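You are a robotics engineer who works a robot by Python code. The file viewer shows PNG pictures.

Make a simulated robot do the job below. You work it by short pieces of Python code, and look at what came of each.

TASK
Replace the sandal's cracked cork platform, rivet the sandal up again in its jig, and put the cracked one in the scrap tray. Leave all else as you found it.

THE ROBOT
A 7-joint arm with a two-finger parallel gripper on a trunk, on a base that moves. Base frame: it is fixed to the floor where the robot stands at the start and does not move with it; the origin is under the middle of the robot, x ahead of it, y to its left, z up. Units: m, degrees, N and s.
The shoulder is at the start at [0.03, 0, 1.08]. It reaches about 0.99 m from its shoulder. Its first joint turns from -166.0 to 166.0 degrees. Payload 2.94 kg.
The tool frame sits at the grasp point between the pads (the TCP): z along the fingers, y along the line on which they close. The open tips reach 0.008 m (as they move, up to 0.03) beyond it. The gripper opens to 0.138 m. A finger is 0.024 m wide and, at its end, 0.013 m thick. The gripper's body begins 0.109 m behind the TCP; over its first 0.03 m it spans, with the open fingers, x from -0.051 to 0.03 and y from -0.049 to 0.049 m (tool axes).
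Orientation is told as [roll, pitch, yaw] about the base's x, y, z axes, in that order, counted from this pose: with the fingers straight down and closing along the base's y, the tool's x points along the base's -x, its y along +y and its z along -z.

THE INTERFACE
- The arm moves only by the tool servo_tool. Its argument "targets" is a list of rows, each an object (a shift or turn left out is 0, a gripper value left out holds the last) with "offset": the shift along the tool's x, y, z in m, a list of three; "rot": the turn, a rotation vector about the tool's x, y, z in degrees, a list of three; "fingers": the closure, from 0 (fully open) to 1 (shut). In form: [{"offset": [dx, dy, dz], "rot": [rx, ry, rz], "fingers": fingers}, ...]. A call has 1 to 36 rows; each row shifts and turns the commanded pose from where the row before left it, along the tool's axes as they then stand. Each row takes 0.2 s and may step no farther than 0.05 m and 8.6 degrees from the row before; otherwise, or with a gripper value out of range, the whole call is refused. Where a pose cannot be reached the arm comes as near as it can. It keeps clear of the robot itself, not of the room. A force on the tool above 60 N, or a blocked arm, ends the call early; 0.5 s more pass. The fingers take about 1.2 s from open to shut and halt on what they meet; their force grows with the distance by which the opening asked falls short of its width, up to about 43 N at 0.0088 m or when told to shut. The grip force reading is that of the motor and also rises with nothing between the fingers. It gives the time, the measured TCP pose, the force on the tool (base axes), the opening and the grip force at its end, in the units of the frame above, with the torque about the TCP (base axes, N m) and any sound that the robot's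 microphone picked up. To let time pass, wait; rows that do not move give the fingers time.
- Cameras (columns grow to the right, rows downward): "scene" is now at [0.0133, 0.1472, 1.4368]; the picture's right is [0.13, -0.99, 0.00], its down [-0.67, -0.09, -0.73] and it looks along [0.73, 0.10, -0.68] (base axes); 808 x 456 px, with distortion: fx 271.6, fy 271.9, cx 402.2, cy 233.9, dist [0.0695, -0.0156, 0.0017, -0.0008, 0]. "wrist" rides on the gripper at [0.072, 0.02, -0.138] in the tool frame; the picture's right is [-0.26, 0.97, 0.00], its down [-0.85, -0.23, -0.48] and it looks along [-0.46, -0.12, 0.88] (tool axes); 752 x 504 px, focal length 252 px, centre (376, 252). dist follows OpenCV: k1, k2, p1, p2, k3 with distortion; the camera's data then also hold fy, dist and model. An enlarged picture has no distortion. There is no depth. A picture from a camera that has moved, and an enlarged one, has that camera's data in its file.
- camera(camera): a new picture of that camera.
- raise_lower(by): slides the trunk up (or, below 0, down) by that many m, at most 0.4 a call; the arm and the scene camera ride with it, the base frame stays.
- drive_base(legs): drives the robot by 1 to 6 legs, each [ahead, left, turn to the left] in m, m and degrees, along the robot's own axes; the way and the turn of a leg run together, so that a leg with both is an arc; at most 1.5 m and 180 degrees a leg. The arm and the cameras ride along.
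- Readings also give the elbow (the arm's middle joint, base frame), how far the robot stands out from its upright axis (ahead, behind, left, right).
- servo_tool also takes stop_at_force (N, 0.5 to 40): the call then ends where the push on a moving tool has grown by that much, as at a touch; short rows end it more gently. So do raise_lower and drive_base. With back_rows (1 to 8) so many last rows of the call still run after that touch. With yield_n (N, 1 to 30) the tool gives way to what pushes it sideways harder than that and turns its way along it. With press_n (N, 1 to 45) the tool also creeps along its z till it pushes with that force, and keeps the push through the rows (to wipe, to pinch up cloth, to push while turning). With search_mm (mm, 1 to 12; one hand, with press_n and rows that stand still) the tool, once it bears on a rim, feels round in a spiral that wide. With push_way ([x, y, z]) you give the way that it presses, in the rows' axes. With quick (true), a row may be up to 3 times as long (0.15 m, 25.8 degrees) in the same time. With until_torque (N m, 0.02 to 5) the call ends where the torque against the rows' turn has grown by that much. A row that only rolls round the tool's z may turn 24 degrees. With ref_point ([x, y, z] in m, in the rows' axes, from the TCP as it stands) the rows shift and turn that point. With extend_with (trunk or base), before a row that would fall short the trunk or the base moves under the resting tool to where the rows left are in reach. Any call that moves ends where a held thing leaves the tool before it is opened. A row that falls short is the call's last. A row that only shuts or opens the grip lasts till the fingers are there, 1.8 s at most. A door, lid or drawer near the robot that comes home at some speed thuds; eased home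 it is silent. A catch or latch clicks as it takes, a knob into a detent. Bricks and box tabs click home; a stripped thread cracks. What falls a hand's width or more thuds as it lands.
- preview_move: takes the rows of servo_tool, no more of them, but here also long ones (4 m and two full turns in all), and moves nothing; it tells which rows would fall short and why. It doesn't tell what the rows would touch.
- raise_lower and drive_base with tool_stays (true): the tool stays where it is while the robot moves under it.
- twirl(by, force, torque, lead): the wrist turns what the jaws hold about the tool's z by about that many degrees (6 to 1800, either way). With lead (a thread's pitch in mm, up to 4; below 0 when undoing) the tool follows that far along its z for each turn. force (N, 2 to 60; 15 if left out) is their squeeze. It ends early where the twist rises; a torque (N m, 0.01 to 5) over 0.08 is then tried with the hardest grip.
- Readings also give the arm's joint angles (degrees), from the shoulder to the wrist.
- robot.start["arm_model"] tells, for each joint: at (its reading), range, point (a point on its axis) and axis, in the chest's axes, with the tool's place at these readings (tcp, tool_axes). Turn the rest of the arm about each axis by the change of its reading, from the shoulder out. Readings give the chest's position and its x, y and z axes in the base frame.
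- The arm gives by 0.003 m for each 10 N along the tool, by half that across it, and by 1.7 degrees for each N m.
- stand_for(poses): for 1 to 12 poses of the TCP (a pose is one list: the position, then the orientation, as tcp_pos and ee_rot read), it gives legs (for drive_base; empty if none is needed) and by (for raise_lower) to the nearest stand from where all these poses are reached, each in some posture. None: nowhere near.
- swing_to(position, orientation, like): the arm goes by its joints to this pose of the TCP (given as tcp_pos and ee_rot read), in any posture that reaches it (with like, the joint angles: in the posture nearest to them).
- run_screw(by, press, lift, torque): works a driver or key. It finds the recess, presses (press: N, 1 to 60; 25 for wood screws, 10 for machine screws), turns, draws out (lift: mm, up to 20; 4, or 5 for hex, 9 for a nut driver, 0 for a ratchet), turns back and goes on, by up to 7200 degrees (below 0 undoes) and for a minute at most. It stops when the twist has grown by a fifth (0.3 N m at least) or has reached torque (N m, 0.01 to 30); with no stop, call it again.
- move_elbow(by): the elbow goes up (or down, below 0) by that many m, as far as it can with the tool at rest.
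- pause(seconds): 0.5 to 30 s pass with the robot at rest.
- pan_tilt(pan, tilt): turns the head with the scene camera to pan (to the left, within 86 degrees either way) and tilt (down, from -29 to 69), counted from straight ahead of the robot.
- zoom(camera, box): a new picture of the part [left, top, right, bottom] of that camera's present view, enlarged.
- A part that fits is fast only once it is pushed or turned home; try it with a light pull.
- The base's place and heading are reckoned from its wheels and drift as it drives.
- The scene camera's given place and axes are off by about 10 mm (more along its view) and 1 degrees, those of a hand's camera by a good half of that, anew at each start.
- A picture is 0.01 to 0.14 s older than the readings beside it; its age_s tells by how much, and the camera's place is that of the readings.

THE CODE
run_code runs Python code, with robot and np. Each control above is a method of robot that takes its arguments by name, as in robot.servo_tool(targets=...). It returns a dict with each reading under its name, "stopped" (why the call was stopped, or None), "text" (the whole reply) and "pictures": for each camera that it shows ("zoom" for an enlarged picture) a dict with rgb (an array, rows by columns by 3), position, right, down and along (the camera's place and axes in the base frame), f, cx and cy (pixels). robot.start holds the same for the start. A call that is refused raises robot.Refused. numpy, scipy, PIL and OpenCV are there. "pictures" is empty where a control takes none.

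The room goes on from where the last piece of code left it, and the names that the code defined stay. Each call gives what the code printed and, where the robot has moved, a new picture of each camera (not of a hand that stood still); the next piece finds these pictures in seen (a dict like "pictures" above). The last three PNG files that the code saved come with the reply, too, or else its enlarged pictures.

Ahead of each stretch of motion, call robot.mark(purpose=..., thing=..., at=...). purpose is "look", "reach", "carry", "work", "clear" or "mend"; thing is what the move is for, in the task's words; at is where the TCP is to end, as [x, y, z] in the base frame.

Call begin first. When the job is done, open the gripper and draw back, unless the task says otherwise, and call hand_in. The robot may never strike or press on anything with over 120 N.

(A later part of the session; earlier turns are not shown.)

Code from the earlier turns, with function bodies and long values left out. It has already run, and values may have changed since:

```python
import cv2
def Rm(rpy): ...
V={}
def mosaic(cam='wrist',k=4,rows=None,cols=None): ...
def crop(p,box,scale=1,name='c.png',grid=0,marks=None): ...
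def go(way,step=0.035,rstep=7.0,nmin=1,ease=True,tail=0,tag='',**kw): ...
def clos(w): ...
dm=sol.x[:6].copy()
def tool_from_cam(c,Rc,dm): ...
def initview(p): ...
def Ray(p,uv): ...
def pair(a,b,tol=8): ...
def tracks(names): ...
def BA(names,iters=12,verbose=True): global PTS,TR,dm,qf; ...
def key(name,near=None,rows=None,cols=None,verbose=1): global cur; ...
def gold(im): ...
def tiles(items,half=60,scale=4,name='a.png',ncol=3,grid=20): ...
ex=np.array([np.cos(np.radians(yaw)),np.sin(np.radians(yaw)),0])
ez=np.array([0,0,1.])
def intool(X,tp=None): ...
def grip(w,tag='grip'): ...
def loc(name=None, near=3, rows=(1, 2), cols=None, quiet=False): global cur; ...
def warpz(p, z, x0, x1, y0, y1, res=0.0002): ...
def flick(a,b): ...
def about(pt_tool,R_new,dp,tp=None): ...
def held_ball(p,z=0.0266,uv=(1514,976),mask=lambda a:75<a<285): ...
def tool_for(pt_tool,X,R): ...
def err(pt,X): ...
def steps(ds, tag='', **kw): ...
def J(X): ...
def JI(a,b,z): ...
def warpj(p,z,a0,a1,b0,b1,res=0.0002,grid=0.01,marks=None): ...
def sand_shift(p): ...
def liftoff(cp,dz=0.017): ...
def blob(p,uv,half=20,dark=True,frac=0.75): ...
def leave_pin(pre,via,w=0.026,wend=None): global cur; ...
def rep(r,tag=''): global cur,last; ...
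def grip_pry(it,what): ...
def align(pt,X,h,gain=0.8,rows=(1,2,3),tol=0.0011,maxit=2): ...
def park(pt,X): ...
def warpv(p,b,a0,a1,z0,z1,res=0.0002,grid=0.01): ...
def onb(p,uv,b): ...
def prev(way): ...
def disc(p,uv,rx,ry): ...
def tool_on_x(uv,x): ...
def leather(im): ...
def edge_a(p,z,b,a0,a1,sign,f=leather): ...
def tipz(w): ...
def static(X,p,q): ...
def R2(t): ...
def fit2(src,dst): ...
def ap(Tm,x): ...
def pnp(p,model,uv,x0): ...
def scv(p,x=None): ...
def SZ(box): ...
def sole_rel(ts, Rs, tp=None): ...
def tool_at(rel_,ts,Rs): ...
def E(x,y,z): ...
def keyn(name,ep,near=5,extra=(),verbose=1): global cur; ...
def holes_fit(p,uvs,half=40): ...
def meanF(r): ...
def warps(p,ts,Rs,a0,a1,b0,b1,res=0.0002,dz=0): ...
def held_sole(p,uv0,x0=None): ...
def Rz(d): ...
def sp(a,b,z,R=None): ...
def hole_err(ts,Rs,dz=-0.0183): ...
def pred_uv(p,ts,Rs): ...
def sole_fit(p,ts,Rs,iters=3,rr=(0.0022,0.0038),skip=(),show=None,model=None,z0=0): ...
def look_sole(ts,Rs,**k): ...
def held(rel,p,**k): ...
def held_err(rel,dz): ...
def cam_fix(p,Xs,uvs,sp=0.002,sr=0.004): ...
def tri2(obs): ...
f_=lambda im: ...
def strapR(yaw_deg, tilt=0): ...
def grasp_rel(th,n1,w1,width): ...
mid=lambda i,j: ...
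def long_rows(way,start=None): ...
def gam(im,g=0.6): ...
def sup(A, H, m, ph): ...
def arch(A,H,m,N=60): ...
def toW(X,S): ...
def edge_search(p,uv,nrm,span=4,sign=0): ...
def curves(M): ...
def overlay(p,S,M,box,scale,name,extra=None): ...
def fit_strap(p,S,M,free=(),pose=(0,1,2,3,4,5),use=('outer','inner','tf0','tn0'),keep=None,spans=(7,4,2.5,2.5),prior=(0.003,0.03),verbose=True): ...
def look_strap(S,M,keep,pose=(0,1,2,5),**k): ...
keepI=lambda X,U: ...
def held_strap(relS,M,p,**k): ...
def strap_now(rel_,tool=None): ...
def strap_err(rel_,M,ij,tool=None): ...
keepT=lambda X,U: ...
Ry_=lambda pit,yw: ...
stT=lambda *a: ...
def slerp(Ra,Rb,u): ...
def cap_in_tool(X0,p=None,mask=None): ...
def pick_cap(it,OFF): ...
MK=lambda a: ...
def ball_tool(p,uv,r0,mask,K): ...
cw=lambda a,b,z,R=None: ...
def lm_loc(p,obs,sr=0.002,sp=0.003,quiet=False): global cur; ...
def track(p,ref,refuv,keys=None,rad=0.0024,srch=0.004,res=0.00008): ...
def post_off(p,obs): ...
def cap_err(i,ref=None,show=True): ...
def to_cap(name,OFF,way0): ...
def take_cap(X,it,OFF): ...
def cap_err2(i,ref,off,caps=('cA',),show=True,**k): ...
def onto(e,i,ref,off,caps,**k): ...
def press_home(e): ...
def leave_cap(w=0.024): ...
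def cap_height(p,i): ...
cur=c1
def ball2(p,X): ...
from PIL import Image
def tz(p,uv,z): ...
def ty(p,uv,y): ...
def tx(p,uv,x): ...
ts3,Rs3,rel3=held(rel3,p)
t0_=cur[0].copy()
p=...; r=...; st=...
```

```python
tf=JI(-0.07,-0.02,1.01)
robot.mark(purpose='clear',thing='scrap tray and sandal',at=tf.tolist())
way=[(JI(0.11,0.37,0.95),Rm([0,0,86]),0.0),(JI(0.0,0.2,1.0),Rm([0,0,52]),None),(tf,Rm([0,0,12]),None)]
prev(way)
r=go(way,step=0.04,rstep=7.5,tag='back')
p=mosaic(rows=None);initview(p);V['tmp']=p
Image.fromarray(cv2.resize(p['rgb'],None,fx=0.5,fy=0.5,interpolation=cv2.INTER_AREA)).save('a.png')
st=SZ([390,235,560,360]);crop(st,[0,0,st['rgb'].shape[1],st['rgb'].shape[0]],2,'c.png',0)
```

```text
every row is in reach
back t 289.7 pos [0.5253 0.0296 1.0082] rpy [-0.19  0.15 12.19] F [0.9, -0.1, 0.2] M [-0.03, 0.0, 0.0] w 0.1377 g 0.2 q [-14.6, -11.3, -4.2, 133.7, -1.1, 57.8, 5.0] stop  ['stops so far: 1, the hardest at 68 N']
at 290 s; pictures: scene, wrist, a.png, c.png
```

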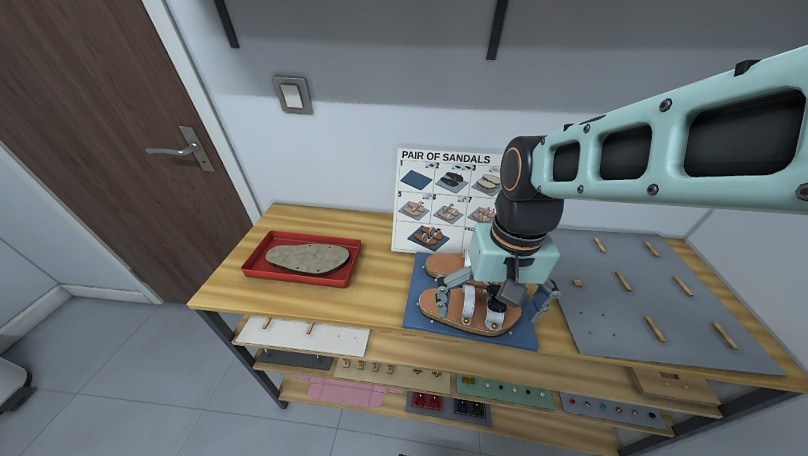

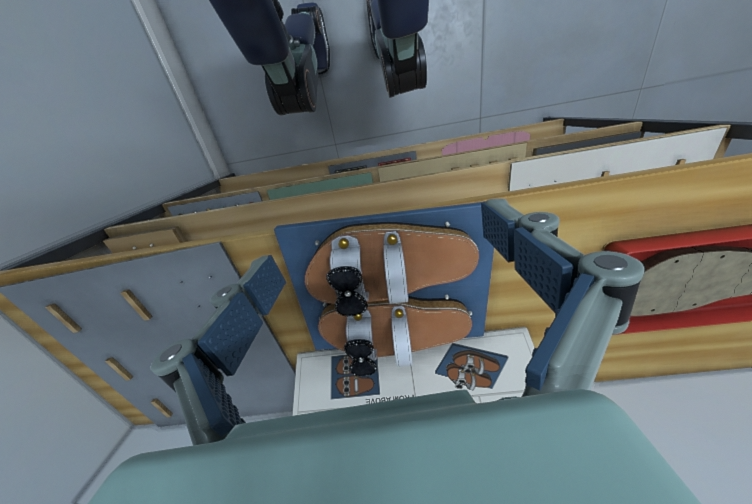

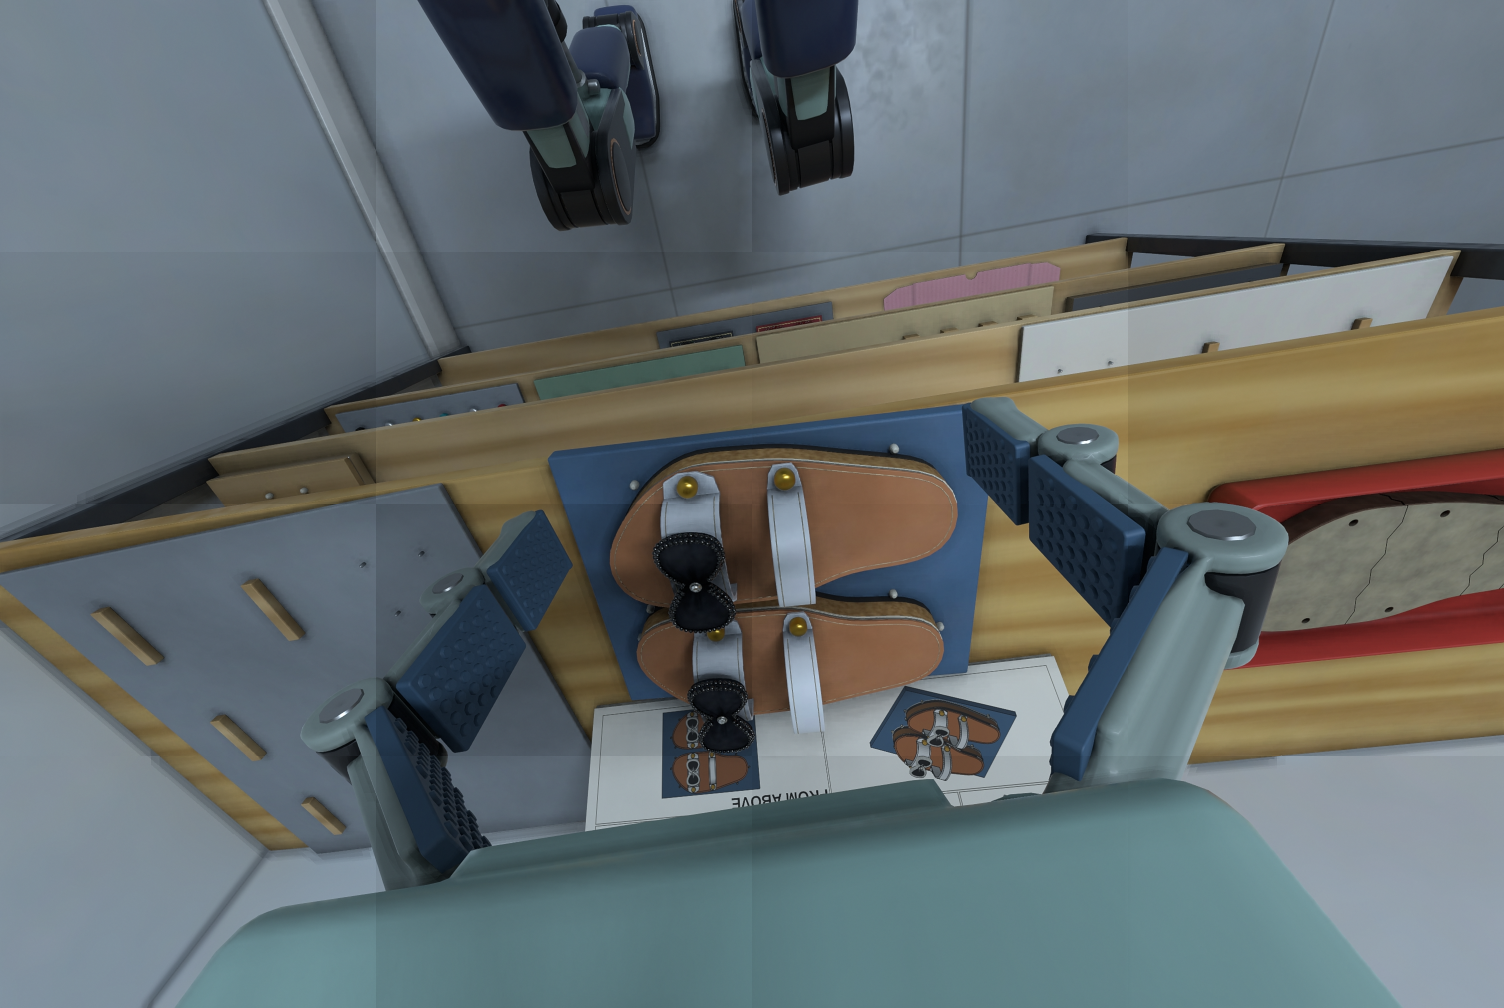

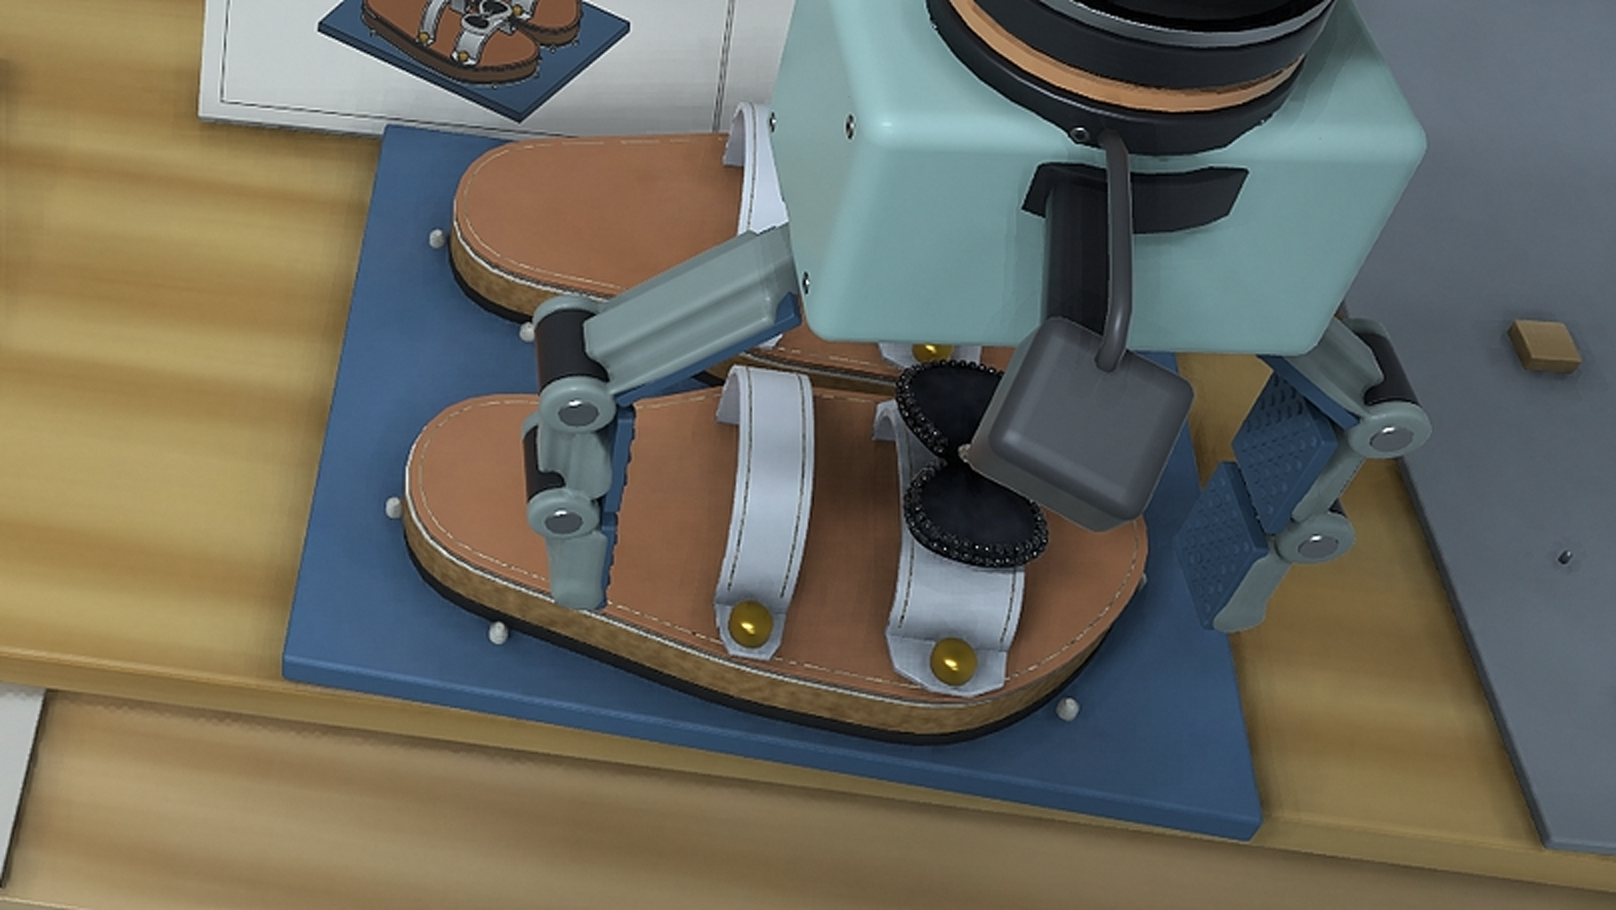

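```python
print([ (k,V[k]['rgb'].shape[:2]) for k in V if not k.startswith('W')])
r=robot.pause(seconds=0.5) if False else None
s_now=SZ([180,140,800,456])
s0=robot.start['pictures']['scene']
Image.fromarray(s0['rgb']).resize((1616,912),Image.LANCZOS).save('a.png')
Image.fromarray(s_now['rgb']).resize((1616,int(1616*s_now['rgb'].shape[0]/s_now['rgb'].shape[1])),Image.LANCZOS).save('b.png')
crop(p,[1150,850,2000,1550],1.8,'c.png',0)
```

```text
[('w1p', (504, 752)), ('w1a', (504, 752)), ('s1a', (455, 808)), ('L1', (2016, 3008)), ('L2', (2016, 3008)), ('L3', (2016, 3008)), ('L4', (2016, 3008)), ('L5', (2016, 3008)), ('L6', (2016, 3008)), ('L7', (2016, 3008)), ('tmp', (2016, 3008)), ('gT', (2016, 3008)), ('capA', (2016, 3008)), ('B1', (2016, 3008)), ('capB', (2016, 3008)), ('D1', (2016, 3008)), ('pressD', (2016, 3008)), ('capD', (2016, 3008)), ('tmp2', (2016, 3008))]
at 290 s; pictures: a.png, b.png, c.png
```

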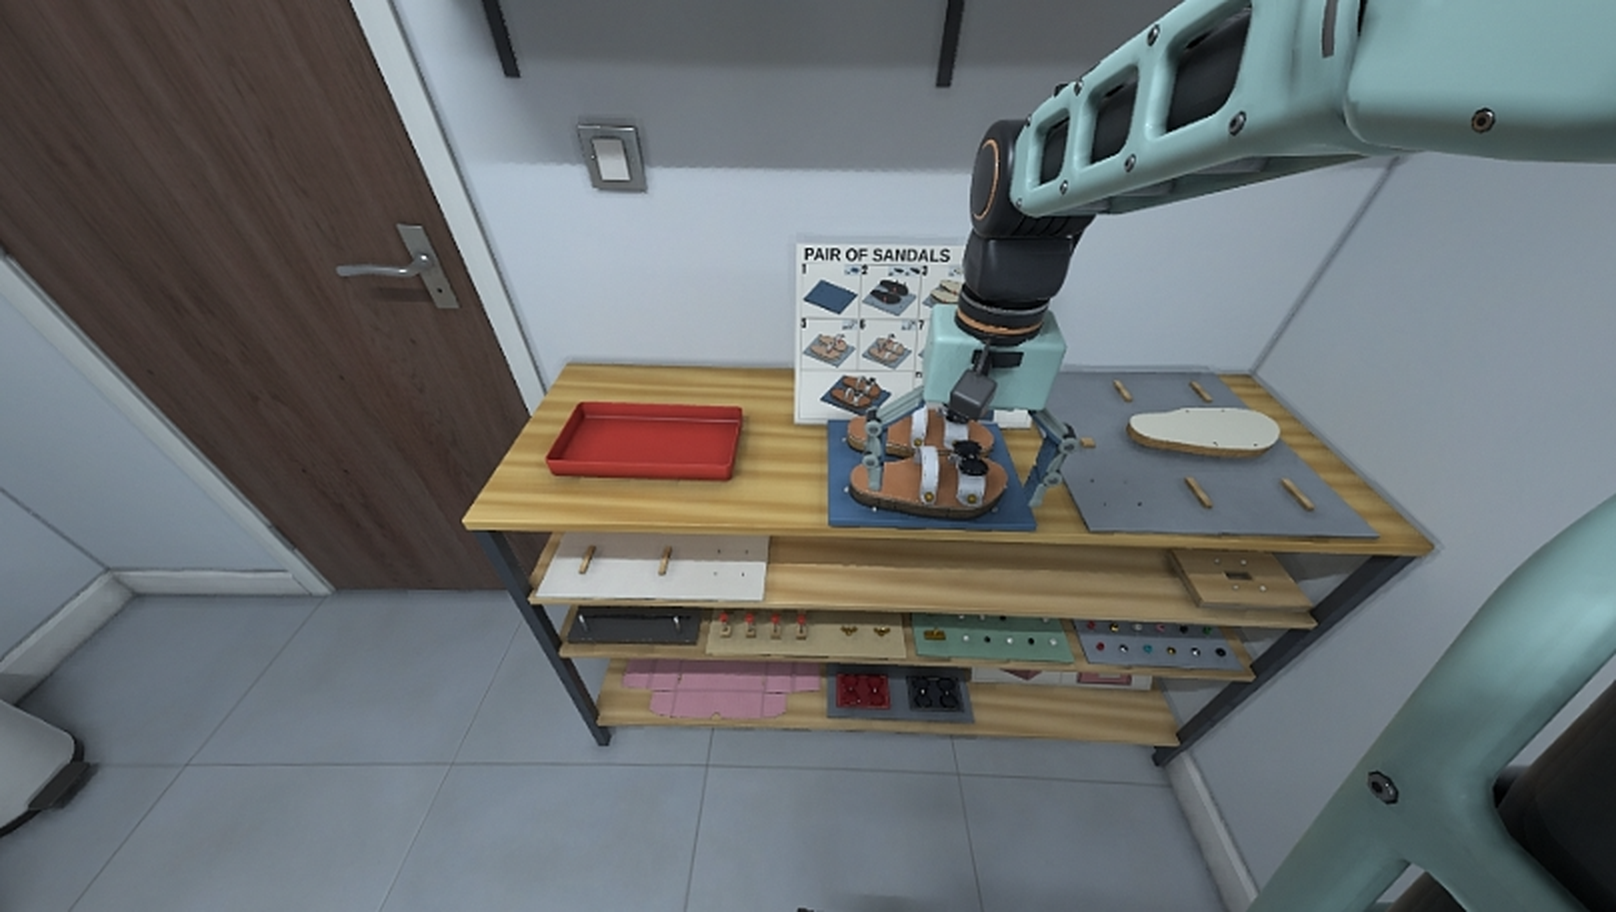

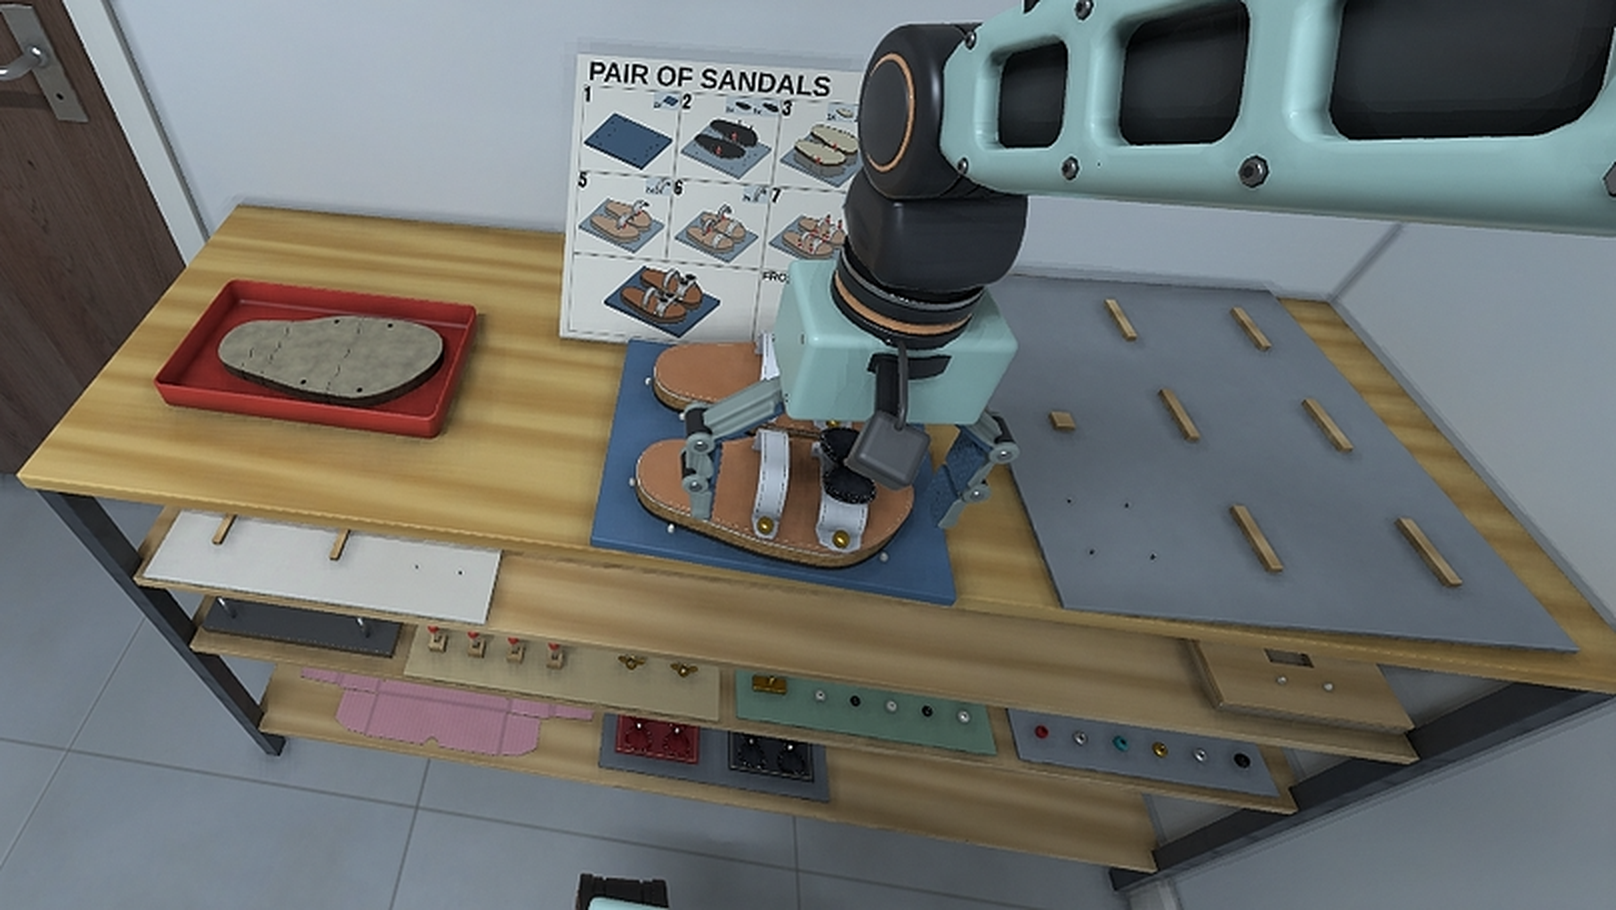

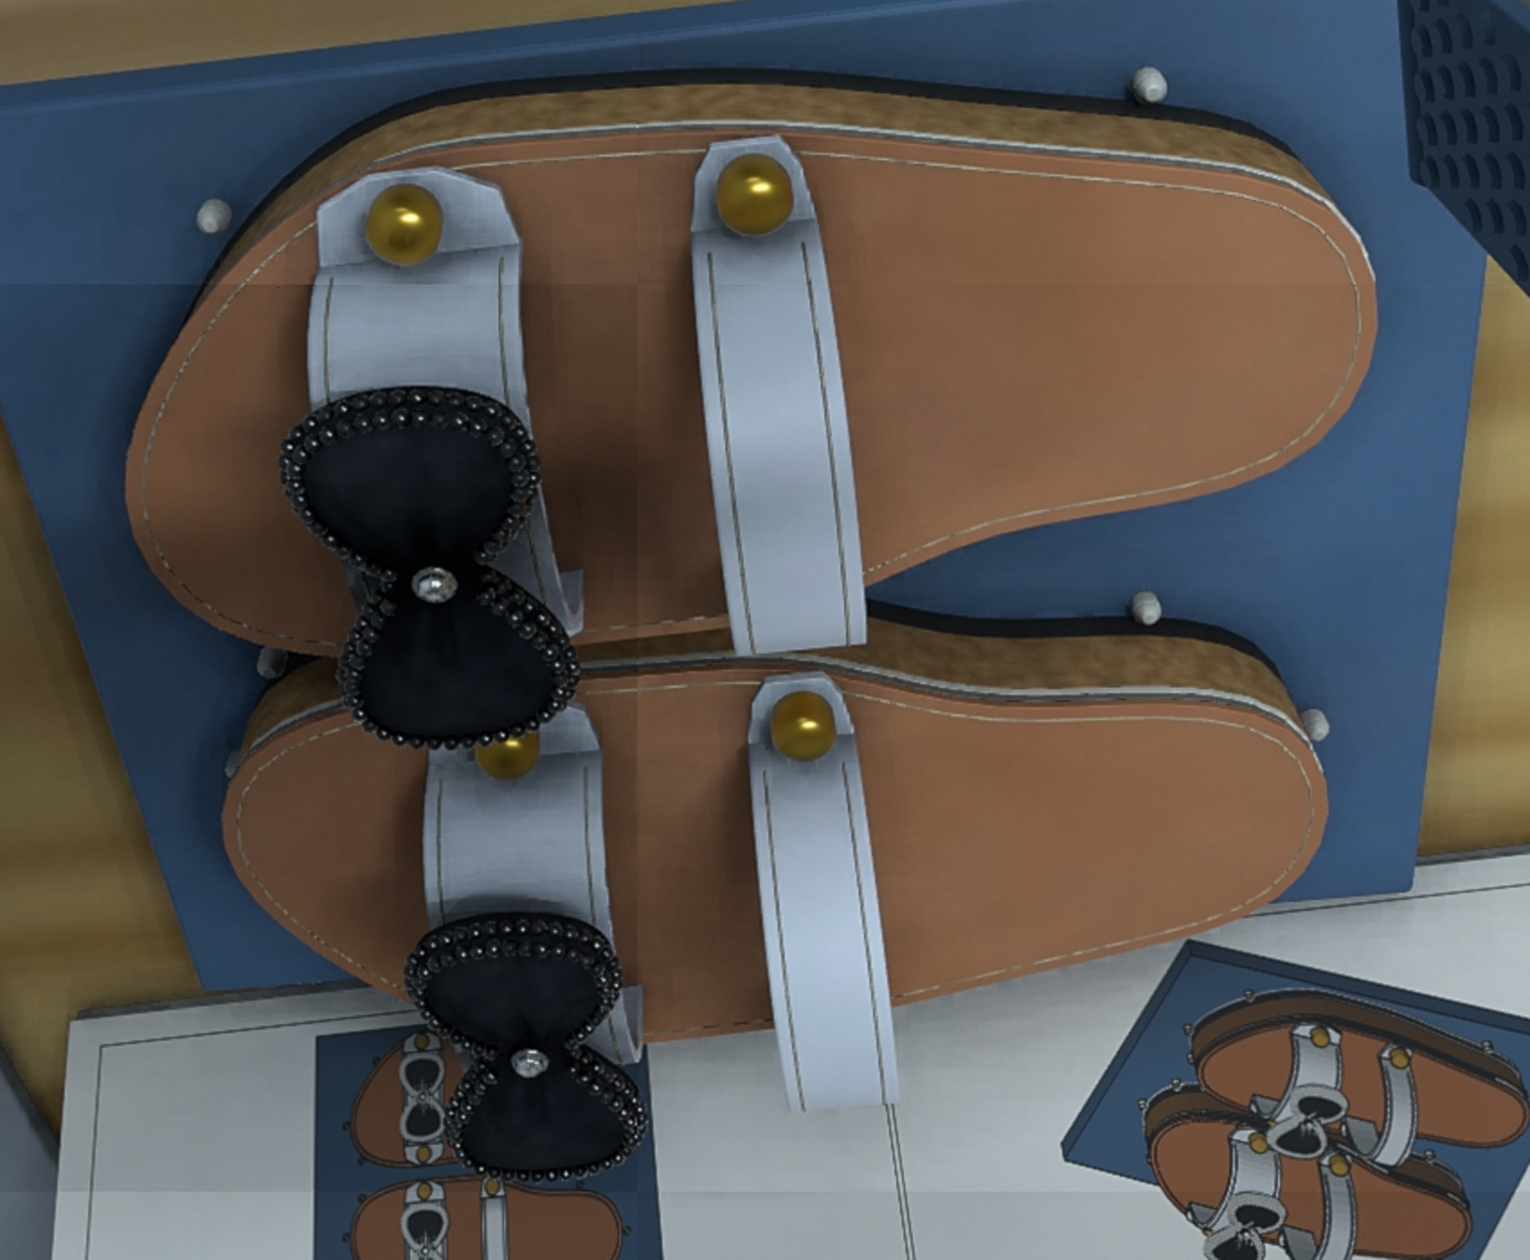

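Request:
hand_in()

```text
Handed in.
```

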